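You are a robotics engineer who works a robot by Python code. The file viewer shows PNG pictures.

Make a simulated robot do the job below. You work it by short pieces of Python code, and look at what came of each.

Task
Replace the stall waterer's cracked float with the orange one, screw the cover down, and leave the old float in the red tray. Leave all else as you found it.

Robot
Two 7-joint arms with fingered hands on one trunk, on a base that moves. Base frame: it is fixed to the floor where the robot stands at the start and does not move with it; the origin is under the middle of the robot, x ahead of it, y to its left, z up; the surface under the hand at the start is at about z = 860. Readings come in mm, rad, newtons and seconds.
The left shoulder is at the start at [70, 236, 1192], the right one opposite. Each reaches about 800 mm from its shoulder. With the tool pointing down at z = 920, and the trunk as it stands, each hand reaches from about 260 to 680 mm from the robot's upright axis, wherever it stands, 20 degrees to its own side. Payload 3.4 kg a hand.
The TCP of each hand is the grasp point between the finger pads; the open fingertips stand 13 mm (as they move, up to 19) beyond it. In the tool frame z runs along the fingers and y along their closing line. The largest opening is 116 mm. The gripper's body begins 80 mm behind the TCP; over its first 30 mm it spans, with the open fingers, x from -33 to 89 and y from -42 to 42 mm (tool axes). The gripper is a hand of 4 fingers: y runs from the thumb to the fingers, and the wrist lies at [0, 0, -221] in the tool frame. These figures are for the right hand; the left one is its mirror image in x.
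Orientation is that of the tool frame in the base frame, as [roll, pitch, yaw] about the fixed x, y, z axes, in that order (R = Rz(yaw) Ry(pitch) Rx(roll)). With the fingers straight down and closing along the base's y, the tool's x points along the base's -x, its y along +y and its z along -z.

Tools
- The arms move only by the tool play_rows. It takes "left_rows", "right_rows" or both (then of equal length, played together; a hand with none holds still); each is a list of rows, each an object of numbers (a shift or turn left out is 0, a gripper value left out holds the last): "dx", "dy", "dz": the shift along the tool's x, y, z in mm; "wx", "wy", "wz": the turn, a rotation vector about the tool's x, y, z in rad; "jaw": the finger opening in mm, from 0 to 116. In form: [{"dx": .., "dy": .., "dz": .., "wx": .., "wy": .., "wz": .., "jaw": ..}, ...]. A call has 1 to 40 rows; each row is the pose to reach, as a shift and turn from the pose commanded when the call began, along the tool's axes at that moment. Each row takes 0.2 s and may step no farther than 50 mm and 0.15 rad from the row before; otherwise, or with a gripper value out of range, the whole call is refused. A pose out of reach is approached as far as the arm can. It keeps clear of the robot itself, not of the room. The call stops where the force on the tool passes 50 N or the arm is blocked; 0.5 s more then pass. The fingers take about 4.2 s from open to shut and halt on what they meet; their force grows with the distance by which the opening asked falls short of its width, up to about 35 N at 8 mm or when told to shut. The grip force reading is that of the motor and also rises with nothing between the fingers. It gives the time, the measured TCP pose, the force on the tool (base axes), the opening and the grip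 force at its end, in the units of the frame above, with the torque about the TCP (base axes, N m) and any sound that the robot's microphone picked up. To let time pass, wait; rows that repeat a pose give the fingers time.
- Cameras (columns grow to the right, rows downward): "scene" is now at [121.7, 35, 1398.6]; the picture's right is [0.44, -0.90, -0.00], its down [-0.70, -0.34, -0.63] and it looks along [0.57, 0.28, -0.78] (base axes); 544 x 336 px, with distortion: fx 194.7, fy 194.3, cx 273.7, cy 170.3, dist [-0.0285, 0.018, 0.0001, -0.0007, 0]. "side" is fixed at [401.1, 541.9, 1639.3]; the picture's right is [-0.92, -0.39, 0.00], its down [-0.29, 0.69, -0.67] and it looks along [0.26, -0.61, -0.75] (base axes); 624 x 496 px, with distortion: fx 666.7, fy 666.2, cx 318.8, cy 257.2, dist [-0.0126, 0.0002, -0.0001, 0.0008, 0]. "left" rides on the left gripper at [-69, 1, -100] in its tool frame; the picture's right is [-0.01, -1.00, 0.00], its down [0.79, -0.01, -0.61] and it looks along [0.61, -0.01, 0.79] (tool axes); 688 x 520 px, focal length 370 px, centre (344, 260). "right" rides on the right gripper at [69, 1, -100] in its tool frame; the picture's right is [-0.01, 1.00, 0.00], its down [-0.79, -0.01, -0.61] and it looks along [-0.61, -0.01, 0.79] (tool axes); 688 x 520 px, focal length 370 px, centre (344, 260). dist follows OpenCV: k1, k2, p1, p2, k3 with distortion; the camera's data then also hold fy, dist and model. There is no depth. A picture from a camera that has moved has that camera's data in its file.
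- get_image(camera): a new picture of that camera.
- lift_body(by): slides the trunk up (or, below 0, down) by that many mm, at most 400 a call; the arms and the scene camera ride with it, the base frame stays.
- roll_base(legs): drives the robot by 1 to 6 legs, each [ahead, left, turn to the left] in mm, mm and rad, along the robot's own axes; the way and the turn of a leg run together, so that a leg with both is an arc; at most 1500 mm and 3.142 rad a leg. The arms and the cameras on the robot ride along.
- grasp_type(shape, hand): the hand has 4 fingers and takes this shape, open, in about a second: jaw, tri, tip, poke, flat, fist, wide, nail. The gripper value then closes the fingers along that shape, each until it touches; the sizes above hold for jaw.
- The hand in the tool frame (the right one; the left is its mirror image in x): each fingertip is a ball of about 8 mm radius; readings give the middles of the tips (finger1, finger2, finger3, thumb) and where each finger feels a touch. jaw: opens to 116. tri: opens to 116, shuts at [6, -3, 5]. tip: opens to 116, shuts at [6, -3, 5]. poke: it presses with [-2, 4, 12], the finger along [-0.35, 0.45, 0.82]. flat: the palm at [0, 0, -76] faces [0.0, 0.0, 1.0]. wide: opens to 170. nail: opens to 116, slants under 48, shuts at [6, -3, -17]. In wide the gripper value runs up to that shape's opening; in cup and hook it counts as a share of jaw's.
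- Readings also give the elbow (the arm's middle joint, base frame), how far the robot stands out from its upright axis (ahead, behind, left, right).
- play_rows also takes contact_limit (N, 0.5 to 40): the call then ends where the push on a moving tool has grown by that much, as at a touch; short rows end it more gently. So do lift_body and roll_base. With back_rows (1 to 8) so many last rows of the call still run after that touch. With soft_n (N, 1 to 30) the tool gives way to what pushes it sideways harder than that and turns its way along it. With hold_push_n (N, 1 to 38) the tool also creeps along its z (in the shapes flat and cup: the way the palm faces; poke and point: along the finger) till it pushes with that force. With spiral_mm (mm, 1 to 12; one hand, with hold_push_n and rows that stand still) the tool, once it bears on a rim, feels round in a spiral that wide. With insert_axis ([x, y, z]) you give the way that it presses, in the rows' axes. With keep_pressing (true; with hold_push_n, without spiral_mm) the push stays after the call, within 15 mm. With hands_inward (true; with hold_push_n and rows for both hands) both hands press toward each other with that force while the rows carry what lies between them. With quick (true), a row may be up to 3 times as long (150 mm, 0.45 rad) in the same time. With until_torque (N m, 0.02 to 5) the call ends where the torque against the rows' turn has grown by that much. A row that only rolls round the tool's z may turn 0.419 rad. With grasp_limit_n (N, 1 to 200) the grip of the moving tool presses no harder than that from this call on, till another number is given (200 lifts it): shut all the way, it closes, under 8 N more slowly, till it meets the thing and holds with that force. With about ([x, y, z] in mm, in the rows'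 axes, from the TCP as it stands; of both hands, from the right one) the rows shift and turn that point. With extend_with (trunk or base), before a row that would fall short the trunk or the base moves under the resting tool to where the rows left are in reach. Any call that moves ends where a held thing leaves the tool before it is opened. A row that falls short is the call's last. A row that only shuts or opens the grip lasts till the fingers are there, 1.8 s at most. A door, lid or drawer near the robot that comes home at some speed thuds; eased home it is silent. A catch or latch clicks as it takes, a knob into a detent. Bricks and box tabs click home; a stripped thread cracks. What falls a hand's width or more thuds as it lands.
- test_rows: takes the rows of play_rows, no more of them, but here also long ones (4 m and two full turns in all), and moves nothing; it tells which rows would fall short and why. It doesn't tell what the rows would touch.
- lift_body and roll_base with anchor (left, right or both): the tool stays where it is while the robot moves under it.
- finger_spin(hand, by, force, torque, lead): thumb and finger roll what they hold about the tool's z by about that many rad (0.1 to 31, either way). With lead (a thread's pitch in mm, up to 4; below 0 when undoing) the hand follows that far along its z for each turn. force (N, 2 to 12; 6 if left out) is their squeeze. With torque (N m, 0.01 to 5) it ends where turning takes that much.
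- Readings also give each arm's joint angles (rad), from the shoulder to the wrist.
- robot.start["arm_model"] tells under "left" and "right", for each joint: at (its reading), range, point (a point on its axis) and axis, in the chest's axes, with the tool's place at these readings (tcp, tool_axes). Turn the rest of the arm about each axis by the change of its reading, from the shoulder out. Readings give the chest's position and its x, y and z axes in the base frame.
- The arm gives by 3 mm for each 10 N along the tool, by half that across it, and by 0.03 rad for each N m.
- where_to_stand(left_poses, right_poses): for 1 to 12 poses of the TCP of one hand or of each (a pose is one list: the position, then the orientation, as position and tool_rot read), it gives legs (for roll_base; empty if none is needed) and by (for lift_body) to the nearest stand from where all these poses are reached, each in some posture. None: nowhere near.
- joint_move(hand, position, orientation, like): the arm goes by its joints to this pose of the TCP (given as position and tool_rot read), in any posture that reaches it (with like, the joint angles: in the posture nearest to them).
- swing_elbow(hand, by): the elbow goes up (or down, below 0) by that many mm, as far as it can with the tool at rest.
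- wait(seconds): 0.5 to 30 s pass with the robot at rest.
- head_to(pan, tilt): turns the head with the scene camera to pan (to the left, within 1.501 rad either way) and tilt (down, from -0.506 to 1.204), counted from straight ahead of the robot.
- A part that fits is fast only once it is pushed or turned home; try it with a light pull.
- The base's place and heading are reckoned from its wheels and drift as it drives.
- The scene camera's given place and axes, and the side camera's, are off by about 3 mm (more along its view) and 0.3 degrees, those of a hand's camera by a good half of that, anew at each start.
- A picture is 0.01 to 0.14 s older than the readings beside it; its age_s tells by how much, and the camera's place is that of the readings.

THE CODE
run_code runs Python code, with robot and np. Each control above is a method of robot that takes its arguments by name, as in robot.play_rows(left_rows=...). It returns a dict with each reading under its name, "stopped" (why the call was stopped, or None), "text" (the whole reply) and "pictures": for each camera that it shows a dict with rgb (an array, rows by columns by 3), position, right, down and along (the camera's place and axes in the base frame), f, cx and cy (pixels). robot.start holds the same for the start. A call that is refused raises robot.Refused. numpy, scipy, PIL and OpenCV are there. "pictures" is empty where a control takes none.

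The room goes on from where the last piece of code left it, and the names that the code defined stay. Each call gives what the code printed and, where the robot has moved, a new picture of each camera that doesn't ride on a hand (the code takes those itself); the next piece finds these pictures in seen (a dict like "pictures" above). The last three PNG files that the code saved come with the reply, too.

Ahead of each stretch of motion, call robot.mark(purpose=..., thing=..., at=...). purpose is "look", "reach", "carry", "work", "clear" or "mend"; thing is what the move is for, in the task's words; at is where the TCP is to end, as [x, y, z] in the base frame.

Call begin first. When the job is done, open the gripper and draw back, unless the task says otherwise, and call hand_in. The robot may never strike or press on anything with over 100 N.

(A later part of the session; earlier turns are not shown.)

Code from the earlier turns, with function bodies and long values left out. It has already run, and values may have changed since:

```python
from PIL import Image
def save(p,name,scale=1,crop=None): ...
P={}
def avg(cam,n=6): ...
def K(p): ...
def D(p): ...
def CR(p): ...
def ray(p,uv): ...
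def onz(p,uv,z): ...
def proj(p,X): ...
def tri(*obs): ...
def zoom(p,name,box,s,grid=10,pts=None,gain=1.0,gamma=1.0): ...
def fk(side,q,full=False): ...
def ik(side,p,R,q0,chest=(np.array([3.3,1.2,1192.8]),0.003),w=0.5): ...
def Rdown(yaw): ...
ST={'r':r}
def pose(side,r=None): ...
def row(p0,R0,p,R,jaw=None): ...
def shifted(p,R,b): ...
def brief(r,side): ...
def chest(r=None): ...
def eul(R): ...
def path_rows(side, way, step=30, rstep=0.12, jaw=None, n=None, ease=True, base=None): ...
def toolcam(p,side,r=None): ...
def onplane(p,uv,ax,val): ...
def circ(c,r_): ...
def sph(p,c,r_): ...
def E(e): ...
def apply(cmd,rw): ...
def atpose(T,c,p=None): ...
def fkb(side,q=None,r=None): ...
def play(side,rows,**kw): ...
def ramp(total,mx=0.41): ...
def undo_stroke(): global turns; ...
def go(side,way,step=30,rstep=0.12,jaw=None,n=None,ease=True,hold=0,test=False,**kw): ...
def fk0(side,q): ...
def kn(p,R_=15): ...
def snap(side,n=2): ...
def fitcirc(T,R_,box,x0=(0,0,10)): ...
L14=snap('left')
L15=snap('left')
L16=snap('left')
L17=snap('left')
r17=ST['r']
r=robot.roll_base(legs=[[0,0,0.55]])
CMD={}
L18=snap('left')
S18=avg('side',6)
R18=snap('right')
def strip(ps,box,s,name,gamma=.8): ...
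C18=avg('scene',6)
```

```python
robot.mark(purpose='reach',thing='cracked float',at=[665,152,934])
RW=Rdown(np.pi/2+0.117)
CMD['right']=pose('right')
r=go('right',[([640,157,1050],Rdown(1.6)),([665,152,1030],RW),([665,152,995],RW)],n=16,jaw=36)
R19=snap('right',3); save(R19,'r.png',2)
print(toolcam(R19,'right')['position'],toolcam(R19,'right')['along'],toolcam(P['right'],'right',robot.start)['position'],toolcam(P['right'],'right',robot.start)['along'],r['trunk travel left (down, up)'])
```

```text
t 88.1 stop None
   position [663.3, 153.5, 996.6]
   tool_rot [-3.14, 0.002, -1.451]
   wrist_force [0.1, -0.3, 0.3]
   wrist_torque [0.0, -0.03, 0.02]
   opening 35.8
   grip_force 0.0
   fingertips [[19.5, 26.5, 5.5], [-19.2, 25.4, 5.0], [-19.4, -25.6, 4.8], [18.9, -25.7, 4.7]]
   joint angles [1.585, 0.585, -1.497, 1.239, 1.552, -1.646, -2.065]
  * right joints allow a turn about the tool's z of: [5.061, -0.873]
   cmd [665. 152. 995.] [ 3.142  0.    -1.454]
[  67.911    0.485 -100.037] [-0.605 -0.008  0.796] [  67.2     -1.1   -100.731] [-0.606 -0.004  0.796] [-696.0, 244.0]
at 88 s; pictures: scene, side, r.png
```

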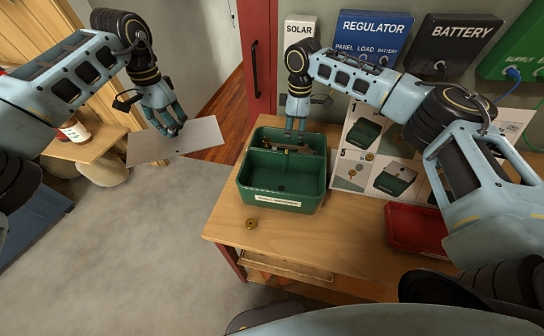

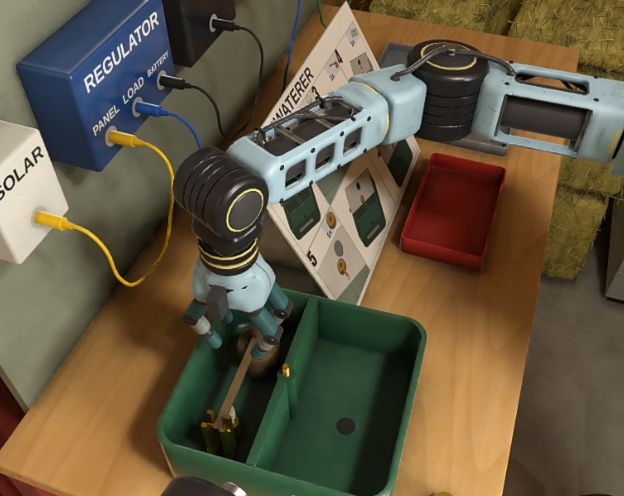

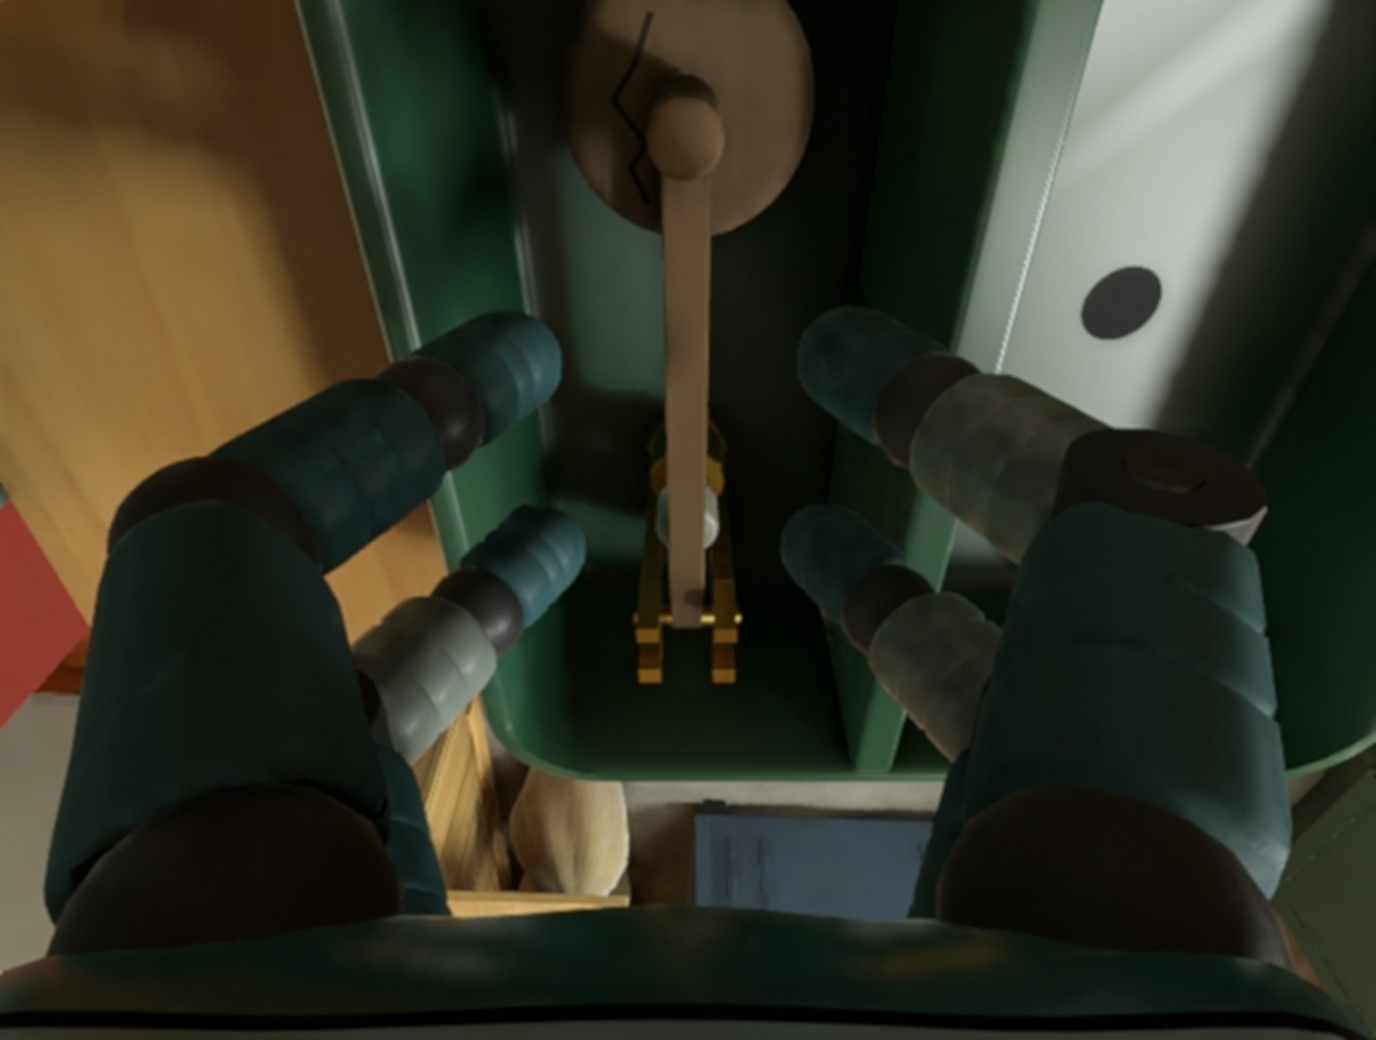

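```python
zoom(R19,'a.png',(300,230,390,350),10,10,gamma=.6)
for n,a,b in [('stem',(256,328),(342.8,69)),('bar end',(216.3,427.5),(343.3,313)),('pin end F',(228.5,430.3),(369.5,309.3)),('fork BL',(203,424.2),(324.8,337.8)),('fork FL',(221.2,429.6),(362,338)),('fork BR',(209.6,411),(324.2,317.2)),('fork FR',(227,416.3),(362.7,317.5)),('bar at stem',(254,338.5),(343,80))]:
    print(n,tri((S18,a),(R19,b)))
S19=avg('side',4)
t,R_=pose('right'); tips=np.array([[19,26,5],[-19,26,5],[-19,-26,5],[19,-26,5]])@R_.T+t
zoom(S19,'b.png',(180,290,300,380),9,10,pts=np.vstack([sph(S19,c,8) for c in tips]),gamma=.6)
TR=toolcam(R19,'right'); TR['position']=np.array([67.6,-0.3,-100.4])
zoom(R19,'c.png',(200,135,490,300),5,20,pts=np.vstack([sph(TR,c,8) for c in [(-19,25.8,5),(19,25.8,5),(19,-25.8,5),(-19,-25.8,5)]]),gamma=.5)
```

```text
stem (array([669.755, 113.43 , 944.08 ]), [1.26, 1.26])
bar end (array([653.834, 251.583, 932.931]), [0.19, 0.19])
pin end F (array([638.659, 248.33 , 931.664]), [1.15, 1.15])
fork BL (array([664.429, 259.718, 947.066]), [0.45, 0.45])
fork FL (array([642.081, 257.421, 947.095]), [0.51, 0.51])
fork BR (array([665.968, 242.038, 946.949]), [0.28, 0.28])
fork FR (array([644.057, 240.007, 946.905]), [0.5, 0.5])
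bar at stem (array([669.597, 120.301, 929.898]), [1.88, 1.88])
at 88 s; pictures: a.png, b.png, c.png
```

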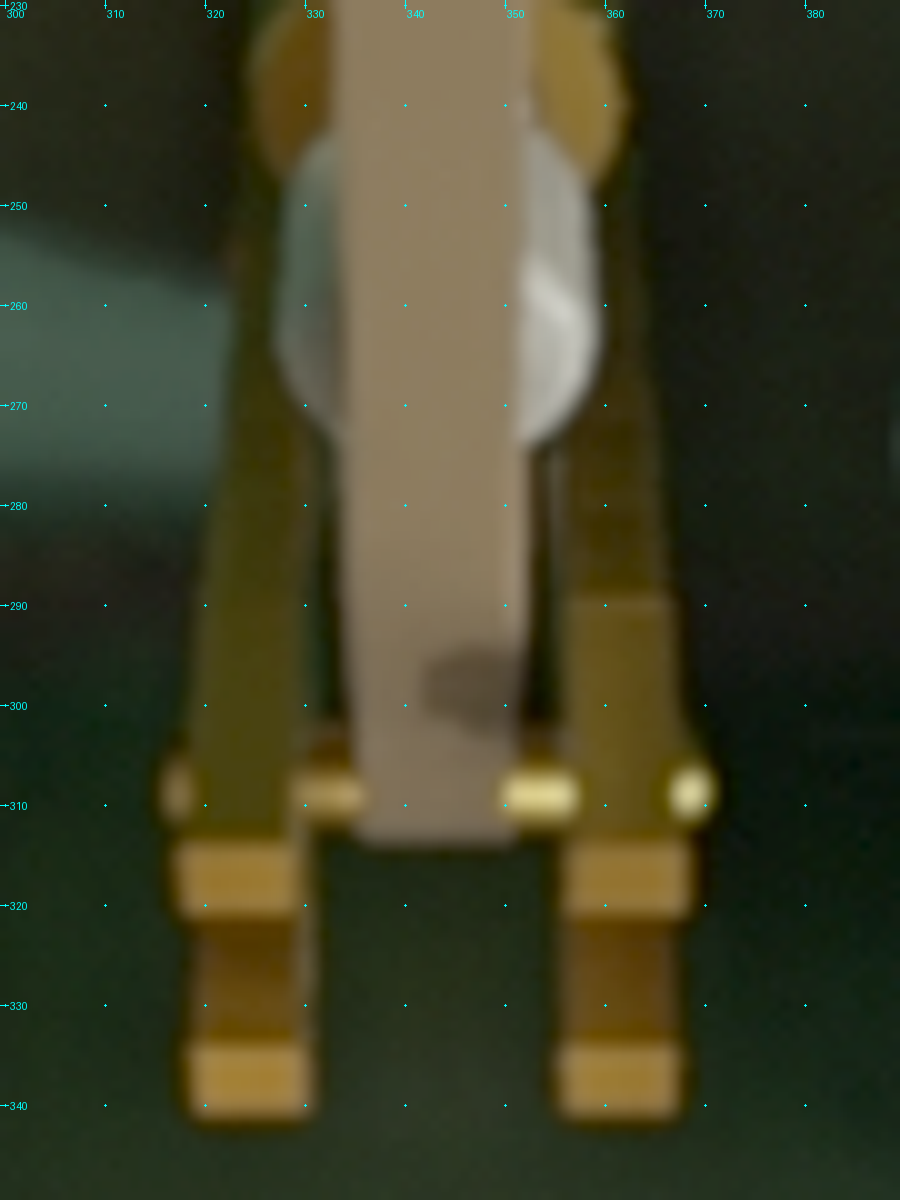

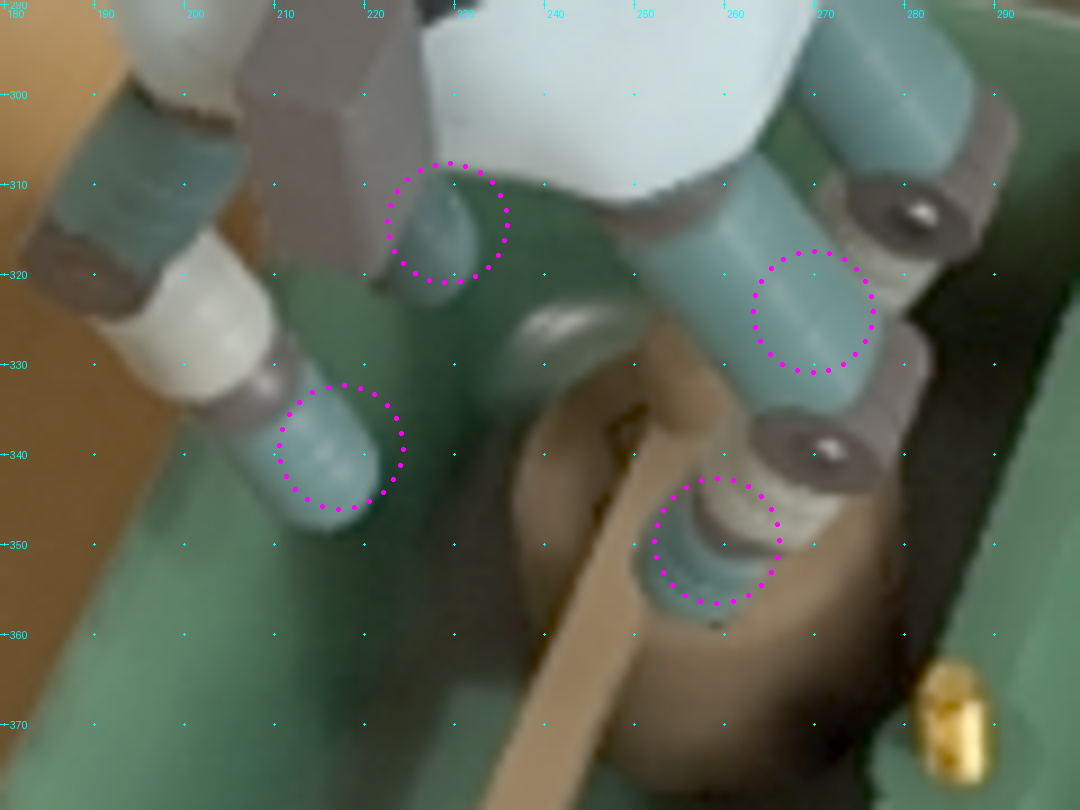

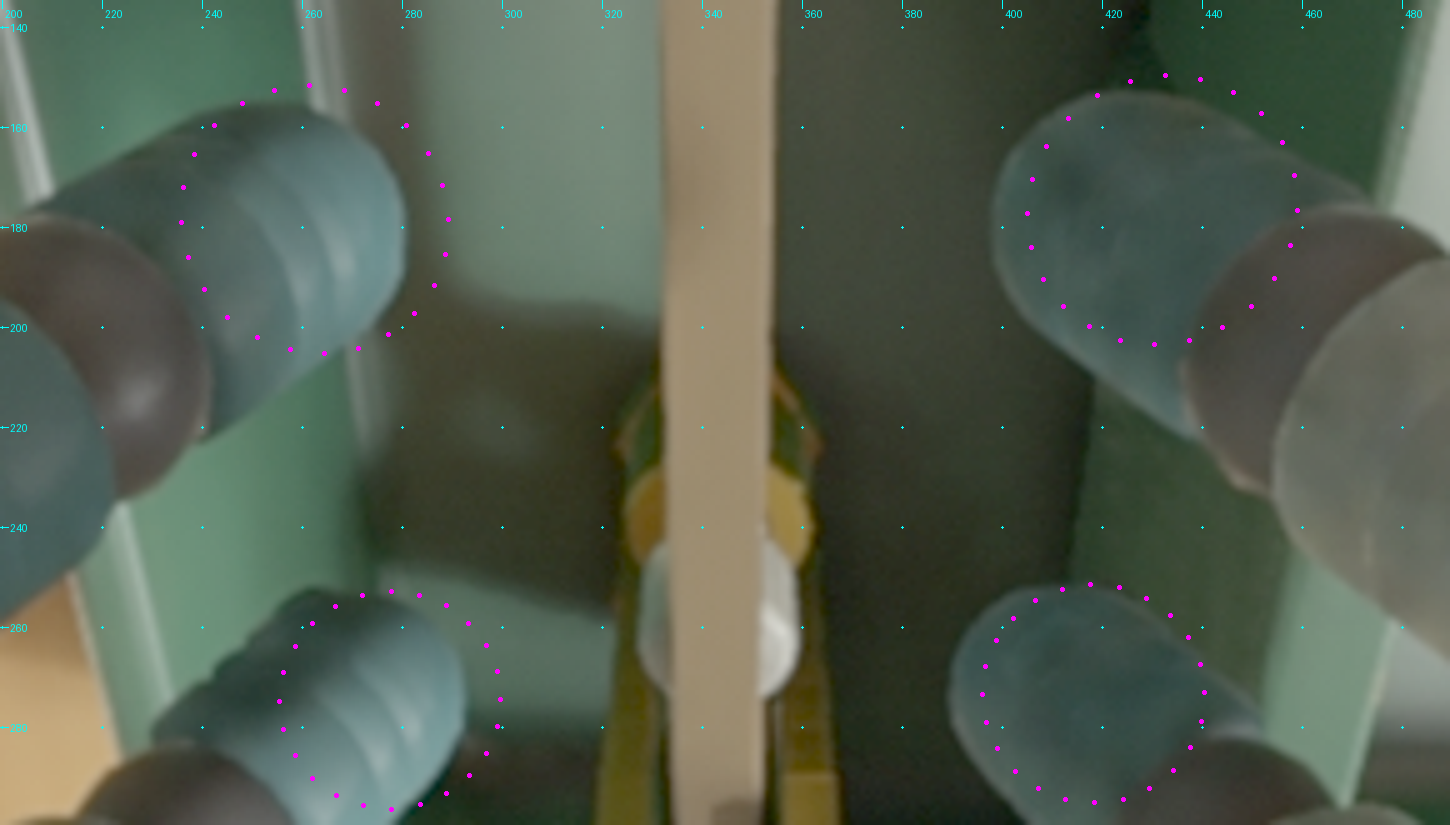

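```python
TR['position']=np.array([68.3,2.1,-99.8])
def SB(p): q=dict(p); q['cx']=p['cx']-2.3; q['cy']=p['cy']+2.3; return q
G19=atpose(TR,R19['meas'],R19); t,R_=R19['meas']
OB={}
for n,a,b in [('stem',(256,328),(342.8,69)),('bar end',(216.3,427.5),(343.3,313.7)),('pin end F',(228.3,430.2),(368.8,308.7)),('fork BL',(203,424.2),(324.7,337.6)),('fork FL',(221.2,429.6),(361.5,337.6)),('fork BR',(209.6,411),(323.3,317.4)),('fork FR',(227,416.3),(362.3,317.3)),('bar at stem',(254,338.5),(343,80))]:
    X,e=tri((SB(S18),a),(G19,b)); OB[n]=X; print(n,X,e,'tool',R_.T@(X-t))
g=R19['rgb'].astype(float)[:,:,0]
for v in (130,150,180,210,285):
    d=np.diff(g[v-2:v+3].mean(0)); x=np.arange(len(d))+.5
    l=(x>326)&(x<338); rr=(x>348)&(x<360)
    a=(x[l]*np.clip(d[l],0,None)**2).sum()/(np.clip(d[l],0,None)**2).sum(); b=(x[rr]*np.clip(-d[rr],0,None)**2).sum()/(np.clip(-d[rr],0,None)**2).sum()
    pa,pb=onplane(TR,(a,v),2,63),onplane(TR,(b,v),2,63); print(v,a,b,(pa+pb)/2,np.linalg.norm(pa-pb))
zoom(R18,'a.png',(170,260,310,345),10,10,gamma=.6)
```

```text
stem [667.697 111.8   948.097] [0.62, 0.62] tool [42.024  0.696 48.418]
bar end [652.245 248.953 935.186] [0.06, 0.06] tool [-95.967  -0.334  61.607]
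pin end F [637.672 245.41  933.16 ] [0.82, 0.82] tool [-94.187  14.562  63.605]
fork BL [662.946 256.821 948.63 ] [0.36, 0.36] tool [-102.526  -11.92    48.194]
fork FL [640.898 254.521 948.446] [0.19, 0.19] tool [-102.878   10.246   48.343]
fork BR [664.637 239.268 948.834] [0.09, 0.09] tool [-84.898 -11.501  47.955]
fork FR [642.783 237.182 948.542] [0.15, 0.15] tool [-85.438  10.446  48.213]
bar at stem [667.554 118.571 933.888] [1.25, 1.25] tool [35.312  0.051 62.641]
130 331.85693687920536 354.80367919018875 [15.679  1.094 63.   ] 10.003888718766563
150 332.72315565855536 354.31175776351705 [ 6.743  1.06  63.   ] 9.727192491309522
180 333.27487097348285 353.9894181103442 [-7.843  0.927 63.   ] 9.827362915852255
210 332.29560439560436 353.7817420587968 [-24.054   0.424  63.   ] 10.763108037623605
285 333.9235358769037 352.2108901401701 [-73.809  -0.239  63.   ] 10.648488097874765
at 88 s; pictures: a.png
```

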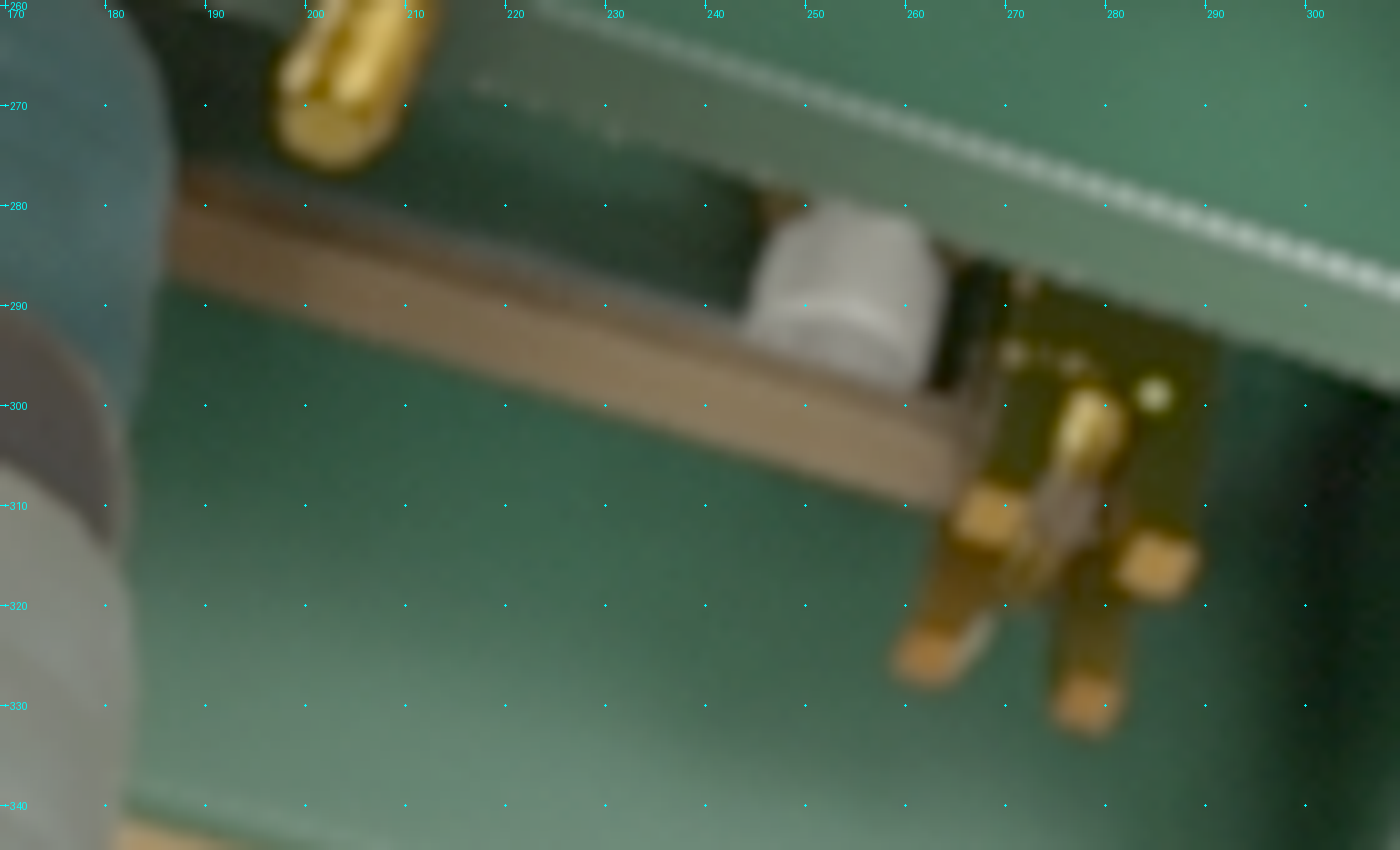

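```python
tgt=apply(CMD['right'],dict(dx=4,dy=0.9,dz=61.5,wz=0.012)); mid=apply(CMD['right'],dict(dx=4,dy=0.9,dz=30,wz=0.012))
r=go('right',[mid,tgt],n=8,jaw=22)
R20=snap('right',3); save(R20,'r.png',2); S20=avg('side',4); C20=avg('scene',6)
zoom(S20,'a.png',(185,310,295,465),7,10,gamma=.6); zoom(C20,'c.png',(250,110,330,170),14,10,gamma=.6)
```

```text
t 90.0 stop None
   position [663.5, 149.7, 933.5]
   tool_rot [3.141, 0.0, -1.461]
   wrist_force [0.4, -1.1, -0.5]
   wrist_torque [-0.01, -0.02, -0.01]
   opening 21.8
   grip_force 0.0
   fingertips [[18.9, 18.0, 5.0], [-19.5, 18.6, 5.1], [-18.5, -18.5, 5.2], [18.7, -20.1, 5.1]]
   joint angles [1.477, 0.597, -1.518, 1.25, 1.494, -1.541, -2.059]
  * right joints allow a turn about the tool's z of: [5.061, -0.873]
   cmd [664.573 147.922 933.5  ] [ 3.142  0.    -1.466]
at 90 s; pictures: scene, side, r.png, a.png, c.png
```

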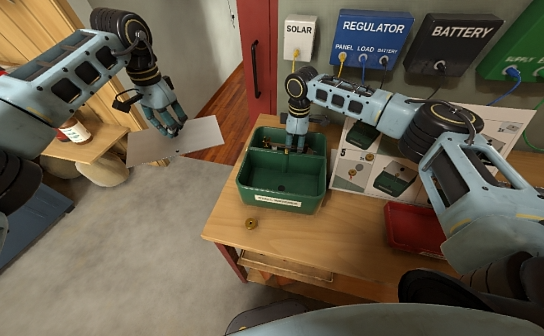

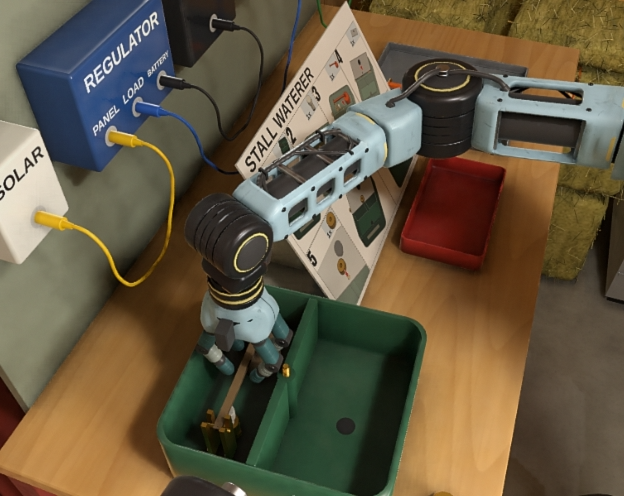

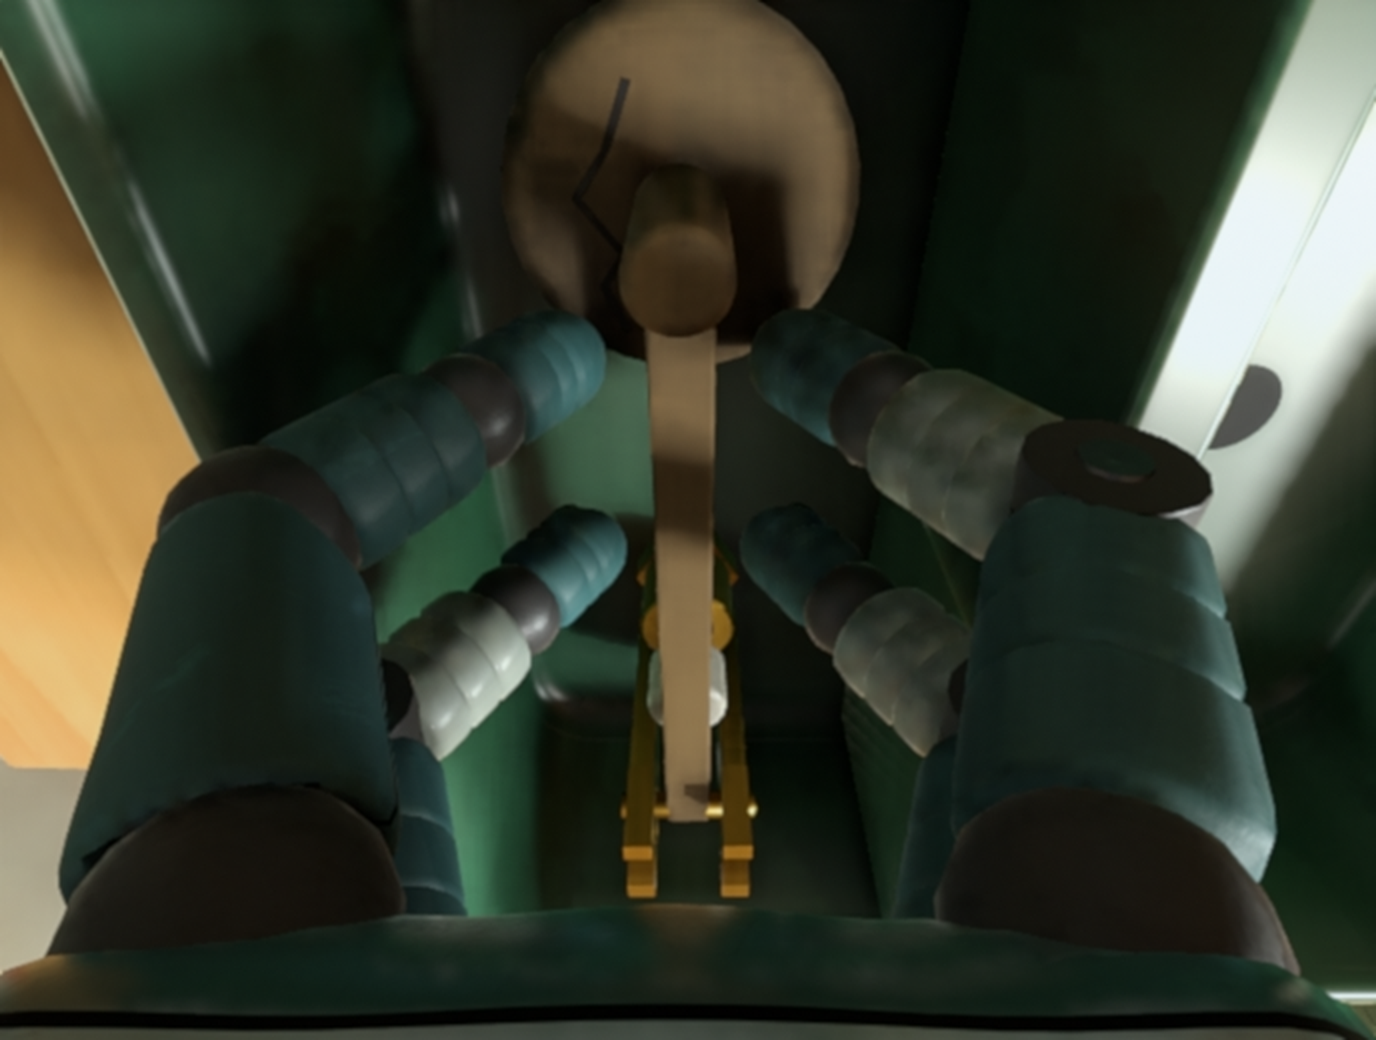

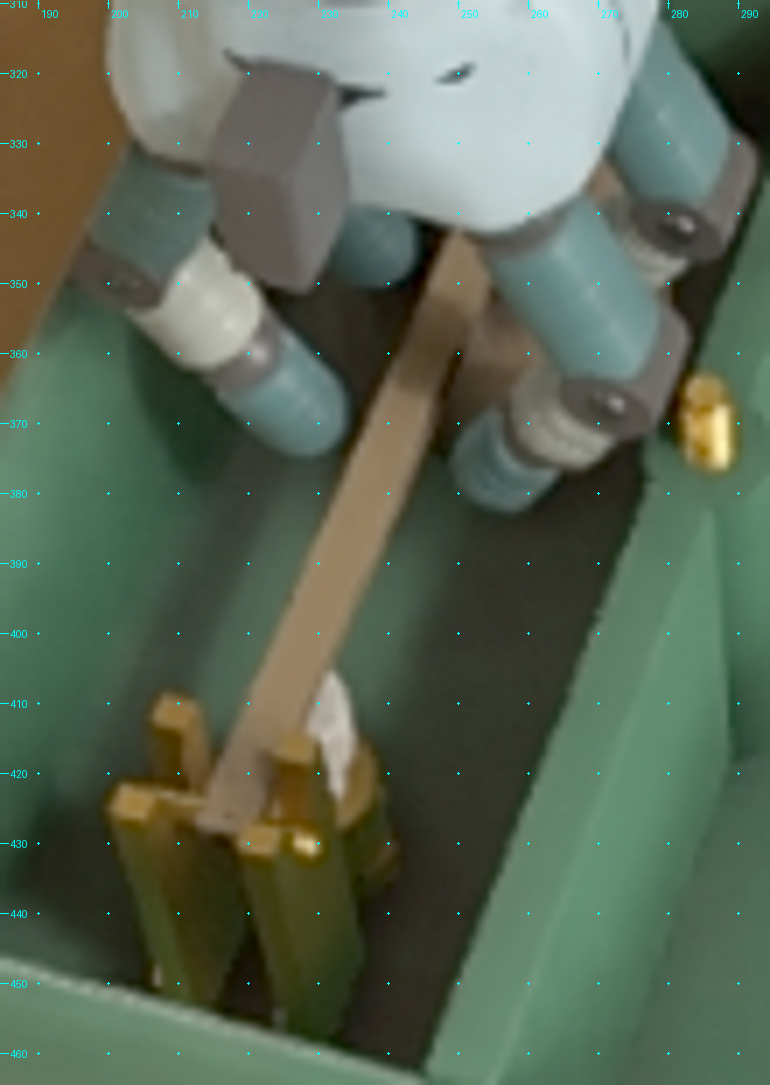

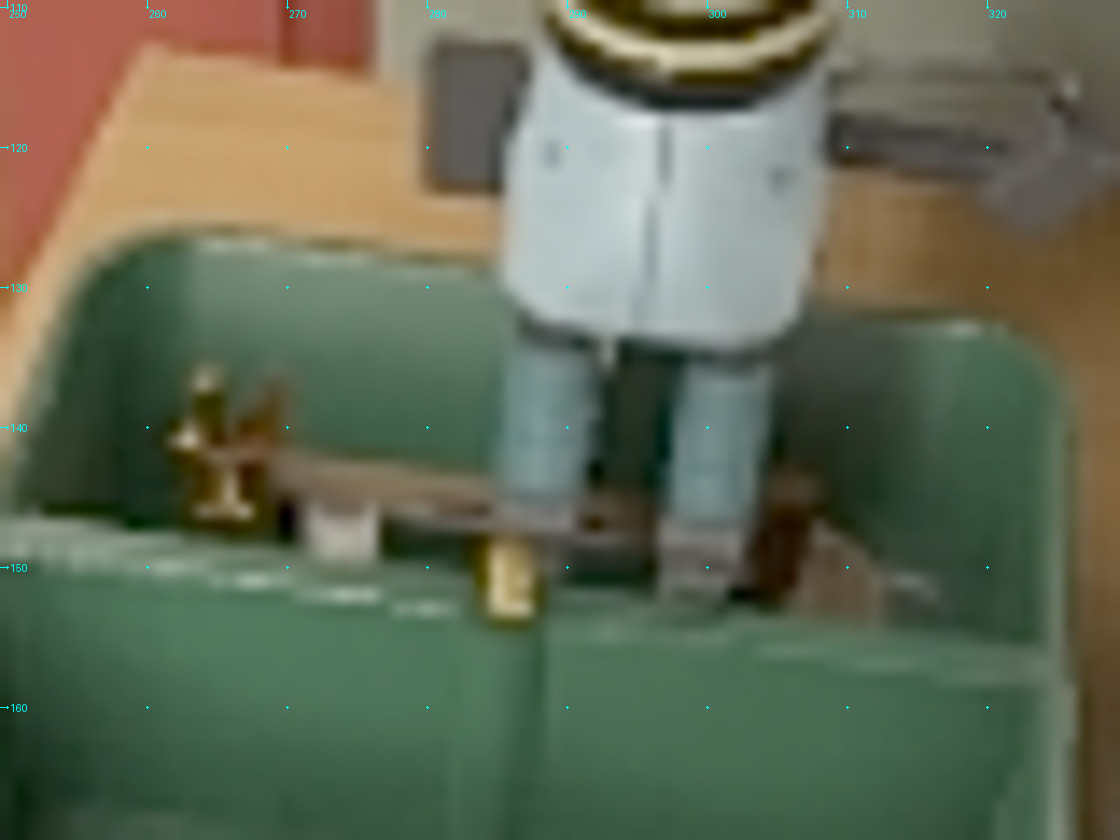

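```python
def fkr(q,trunk=0):
    a,R_=fk('right',q); u,s,v=np.linalg.svd(R_); return a+[0,0,trunk],u@v
print(ST['r']['trunk travel left (down, up)'])
f19,f20=fkr(R19['q']),fkr(R20['q'])
H19,H20=atpose(TR,f19),atpose(TR,f20)
print('move',f19[1].T@(f20[0]-f19[0]))
for n,a,b in [('stem',(342.8,69),(339,141)),('bar end',(343.3,313.7),(344.3,410.5)),('pin end F',(368.8,308.7),(376.3,404)),('fork BL',(324.7,337.6),(320.7,445.3)),('fork FL',(361.5,337.6),(367.5,445.3)),('fork BR',(323.3,317.4),(318.5,426)),('fork FR',(362.3,317.3),(369,425.5)),('crack',(307.3,49.5),(289,98.5))]:
    X,e=tri((H19,a),(H20,b)); print(n,f20[1].T@(X-f20[0]),e)
def edges(p,v,c,w,ch=0):
    g=p['rgb'].astype(float)[v-2:v+3,:,ch].mean(0); d=np.diff(g); x=np.arange(len(d))+.5
    l=(x>c-w-5)&(x<c-w+5); rr=(x>c+w-5)&(x<c+w+5)
    wl=np.clip(d[l],0,None)**2; wr=np.clip(-d[rr],0,None)**2
    return (x[l]*wl).sum()/wl.sum(),(x[rr]*wr).sum()/wr.sum()
for v in (190,220,280,300,380):
    a,b=edges(R20,v,342,17 if v<250 else 14 if v<350 else 12)
    pa,pb=onplane(TR,(a,v),2,-1),onplane(TR,(b,v),2,-1); print(v,a,b,(pa+pb)/2,np.linalg.norm(pa-pb))
zoom(R20,'a.png',(300,380,390,455),12,10,gamma=.6)
```

```text
[-696.0, 244.0]
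move [ 3.486  0.603 60.414]
stem [ 40.184   0.529 -20.086] [0.11, 0.11]
bar end [-95.319   0.006  -2.938] [0.21, 0.21]
pin end F [-92.996  15.283  -1.096] [0.18, 0.18]
fork BL [-100.949  -10.8    -16.603] [0.19, 0.19]
fork FL [-100.734   10.514  -16.835] [0.18, 0.18]
fork BR [-84.379 -10.95  -16.49 ] [0.23, 0.23]
fork FR [-84.482  10.668 -16.359] [0.27, 0.27]
crack [ 42.103 -13.689   8.855] [0.21, 0.21]
190 324.8564383070302 357.4277267455038 [18.937  0.618 -1.   ] 9.546246639593381
220 324.3679095596985 356.9483045494461 [ 8.731  0.297 -1.   ] 10.0927150909081
280 327.7563360251917 356.2174396320429 [-15.624   0.334  -1.   ] 9.949840066816604
300 328.11813953488365 357.6830234684547 [-25.198   0.521  -1.   ] 10.798330667888624
380 331.7439478016952 355.0450772524064 [-73.918   0.065  -1.   ] 10.366665474848755
at 90 s; pictures: a.png
```

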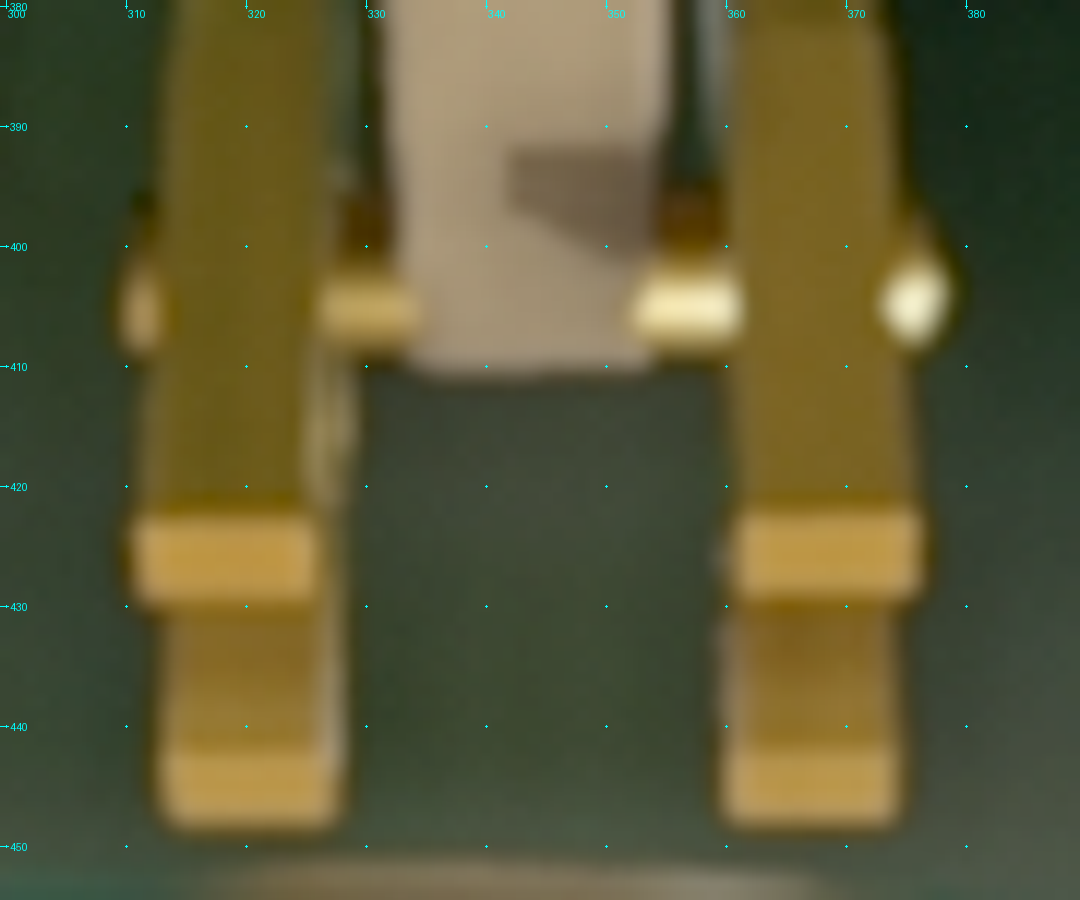

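```python
robot.mark(purpose='carry',thing='cracked float',at=[505,-290,940])
r=play('right',[dict(dz=-2,dy=0.3,jaw=14),dict(dz=-2,dy=0.3,jaw=0)],grasp_limit_n=16)
R21=snap('right',3); save(R21,'a.png',1.5); S21=avg('side',3)
```

```text
t 91.5 stop None
   position [663.0, 148.1, 937.7]
   tool_rot [3.141, 0.001, -1.461]
   wrist_force [-0.1, 0.1, 0.1]
   wrist_torque [0.03, 0.0, 0.01]
   opening 6.2
   grip_force 16.3
   fingertips [[18.9, 9.9, 3.9], [-19.4, 10.0, 3.9], [-18.7, -9.8, 5.1], [18.6, -10.8, 3.6]]
   joint angles [1.477, 0.6, -1.517, 1.251, 1.494, -1.543, -2.059]
  * right_touch: [[18.3, 5.0, 4.6], [-19.0, 4.6, 3.3], [-19.1, -4.8, 5.5], [18.8, -5.1, 4.2]]
  * right joints allow a turn about the tool's z of: [5.061, -0.873]
   cmd [664.275 147.891 935.5  ] [ 3.142  0.    -1.466]
at 91 s; pictures: scene, side, a.png
```

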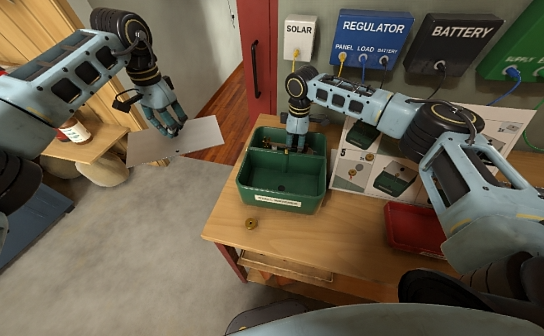

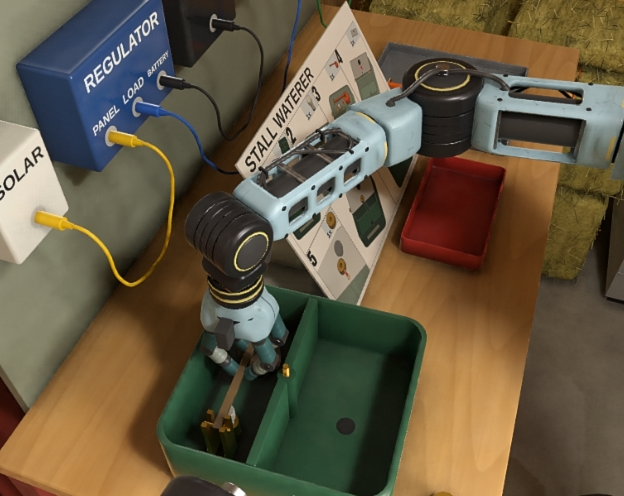

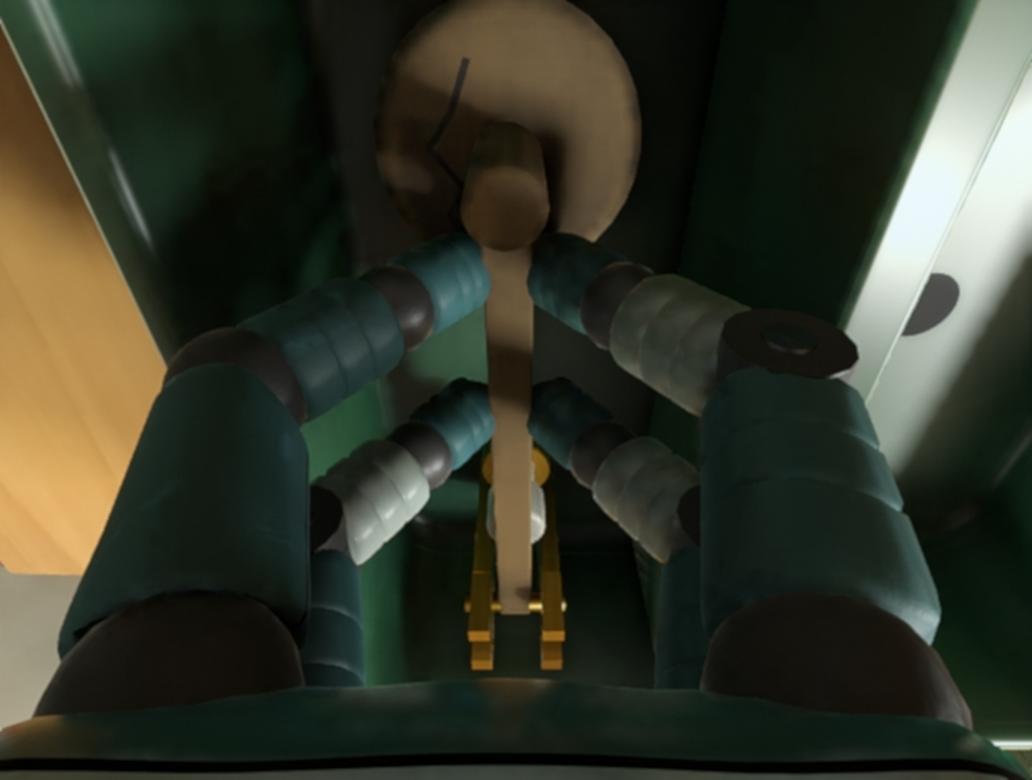

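```python
cmd_seat=CMD['right']
r=play('right',[dict(dz=-d) for d in (3,8,13,18,23,27)],contact_limit=8)
R22=snap('right',3); save(R22,'a.png',1.5); S22=avg('side',4); zoom(S22,'b.png',(185,310,295,465),7,10,gamma=.6)
print('tray',[onz(S19,uv,891) for uv in [(431,153),(507,166),(483,259),(401,238)]])
zoom(S19,'c.png',(390,140,520,280),7,10,gamma=.7)
```

```text
t 93.1 stop None
   position [663.7, 149.6, 962.8]
   tool_rot [-3.14, 0.001, -1.461]
   wrist_force [0.4, -0.5, -0.4]
   wrist_torque [0.05, -0.03, 0.01]
   opening 6.3
   grip_force 16.1
   fingertips [[18.9, 9.9, 3.9], [-19.4, 10.0, 3.9], [-18.7, -9.8, 5.1], [18.6, -10.8, 3.6]]
   joint angles [1.536, 0.604, -1.524, 1.264, 1.532, -1.581, -2.054]
  * right_touch: [[19.5, 5.6, 4.8], [-19.0, 5.5, 3.5], [-18.9, -5.0, 5.1], [19.7, -5.2, 4.1]]
  * right joints allow a turn about the tool's z of: [5.061, -0.873]
   cmd [664.275 147.891 962.5  ] [ 3.142  0.    -1.466]
tray [array([ 578.778, -374.778,  891.   ]), array([ 448.767, -392.531,  891.   ]), array([ 435.138, -166.144,  891.   ]), array([ 562.17 , -159.158,  891.   ])]
at 93 s; pictures: scene, side, a.png, b.png, c.png
```

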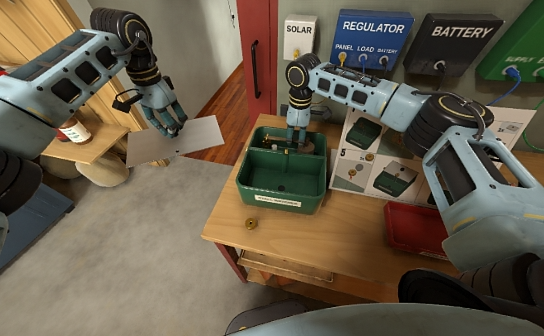

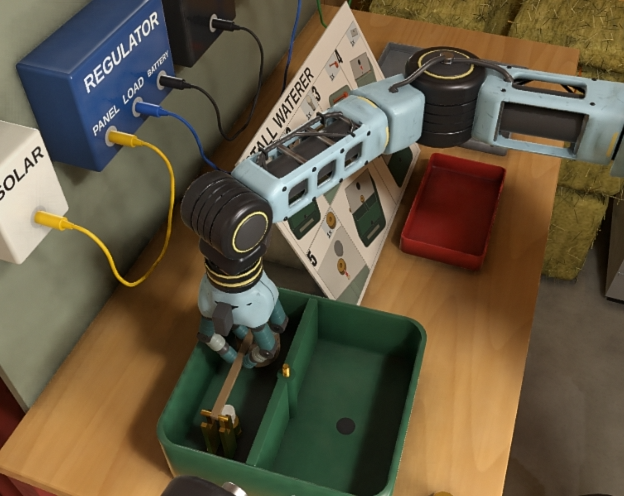

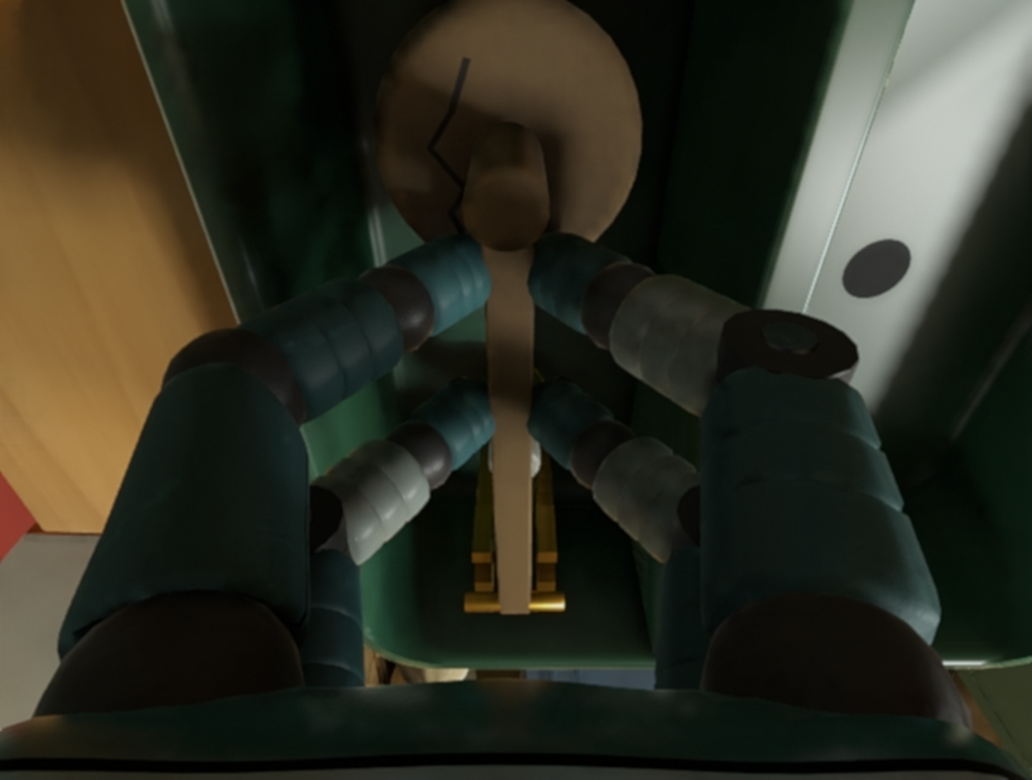

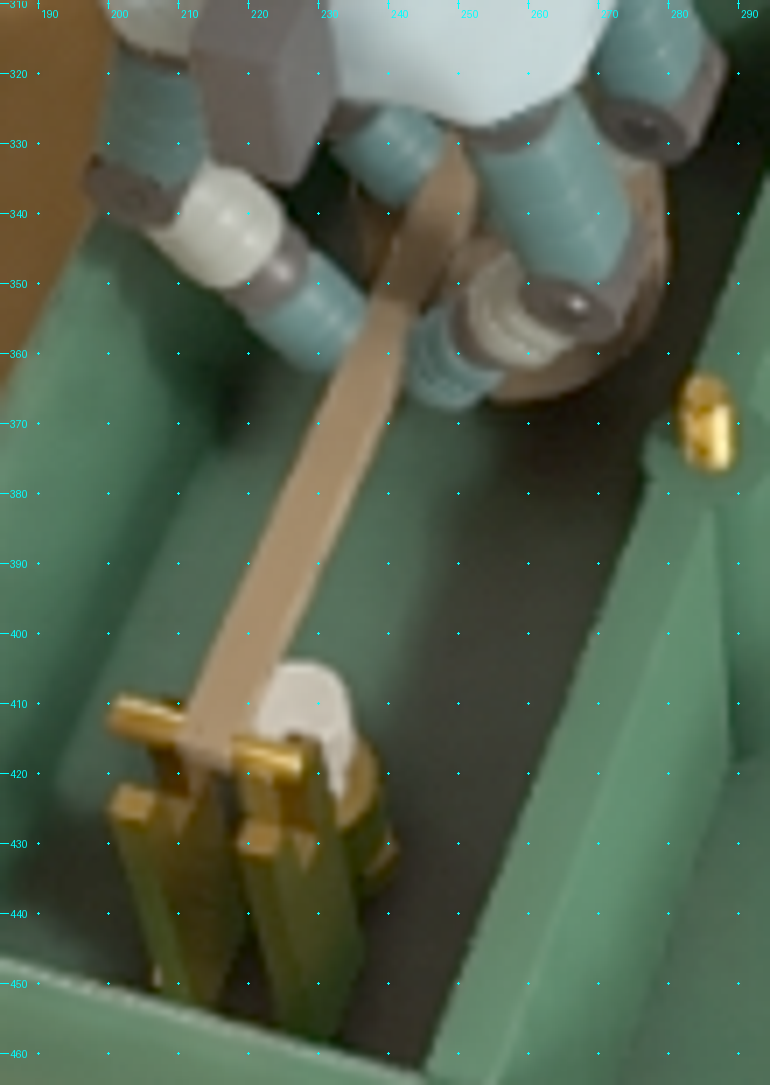

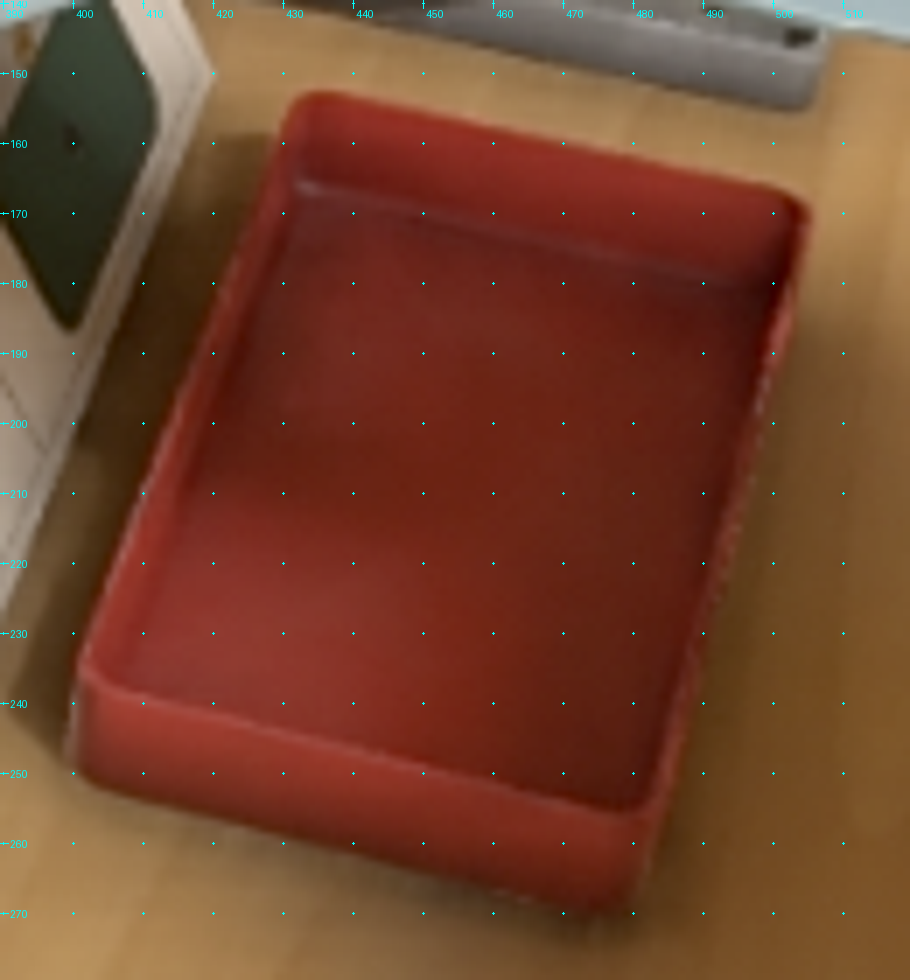

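```python
p,Rs=CMD['right']; RT=Rdown(1.64)
robot.mark(purpose='carry',thing='cracked float',at=[505,-300,934])
r=go('right',[([p[0],p[1],1040],Rs),([650,147,1075],Rs),([520,115,1075],Rs),([490,0,1065],RT),([503,-270,1010],RT),([505,-300,985],RT),([505,-300,948],RT)],step=35)
R23=snap('right',2); save(R23,'a.png',1.5)
L19=snap('left',1); strip([L14,L16,L17,L18,L19],(15,255,65,300),6,'b.png'); print(r['trunk travel left (down, up)'])
S23=avg('side',4); zoom(S23,'c.png',(185,385,265,465),10,10,gamma=.6)
```

```text
t 99.0 stop None
   position [505.5, -299.4, 947.1]
   tool_rot [-3.14, 0.0, -1.499]
   wrist_force [0.2, -1.0, -1.2]
   wrist_torque [0.03, 0.01, 0.01]
   opening 7.3
   grip_force 15.9
   fingertips [[18.9, 9.9, 3.9], [-19.4, 10.0, 3.9], [-19.1, -10.3, 4.1], [18.6, -10.8, 3.6]]
   joint angles [1.656, 2.328, -1.698, 2.241, 1.484, -1.55, -2.754]
  * right_touch: [[18.7, 5.3, 4.1], [-19.1, 4.2, 4.2], [-19.0, -5.1, 4.3], [18.7, -4.7, 3.2]]
  * right joints allow a turn about the tool's z of: [5.76, -0.175]
   cmd [ 505. -300.  948.] [ 3.142  0.    -1.502]
[-696.0, 244.0]
at 99 s; pictures: scene, side, a.png, b.png, c.png
```

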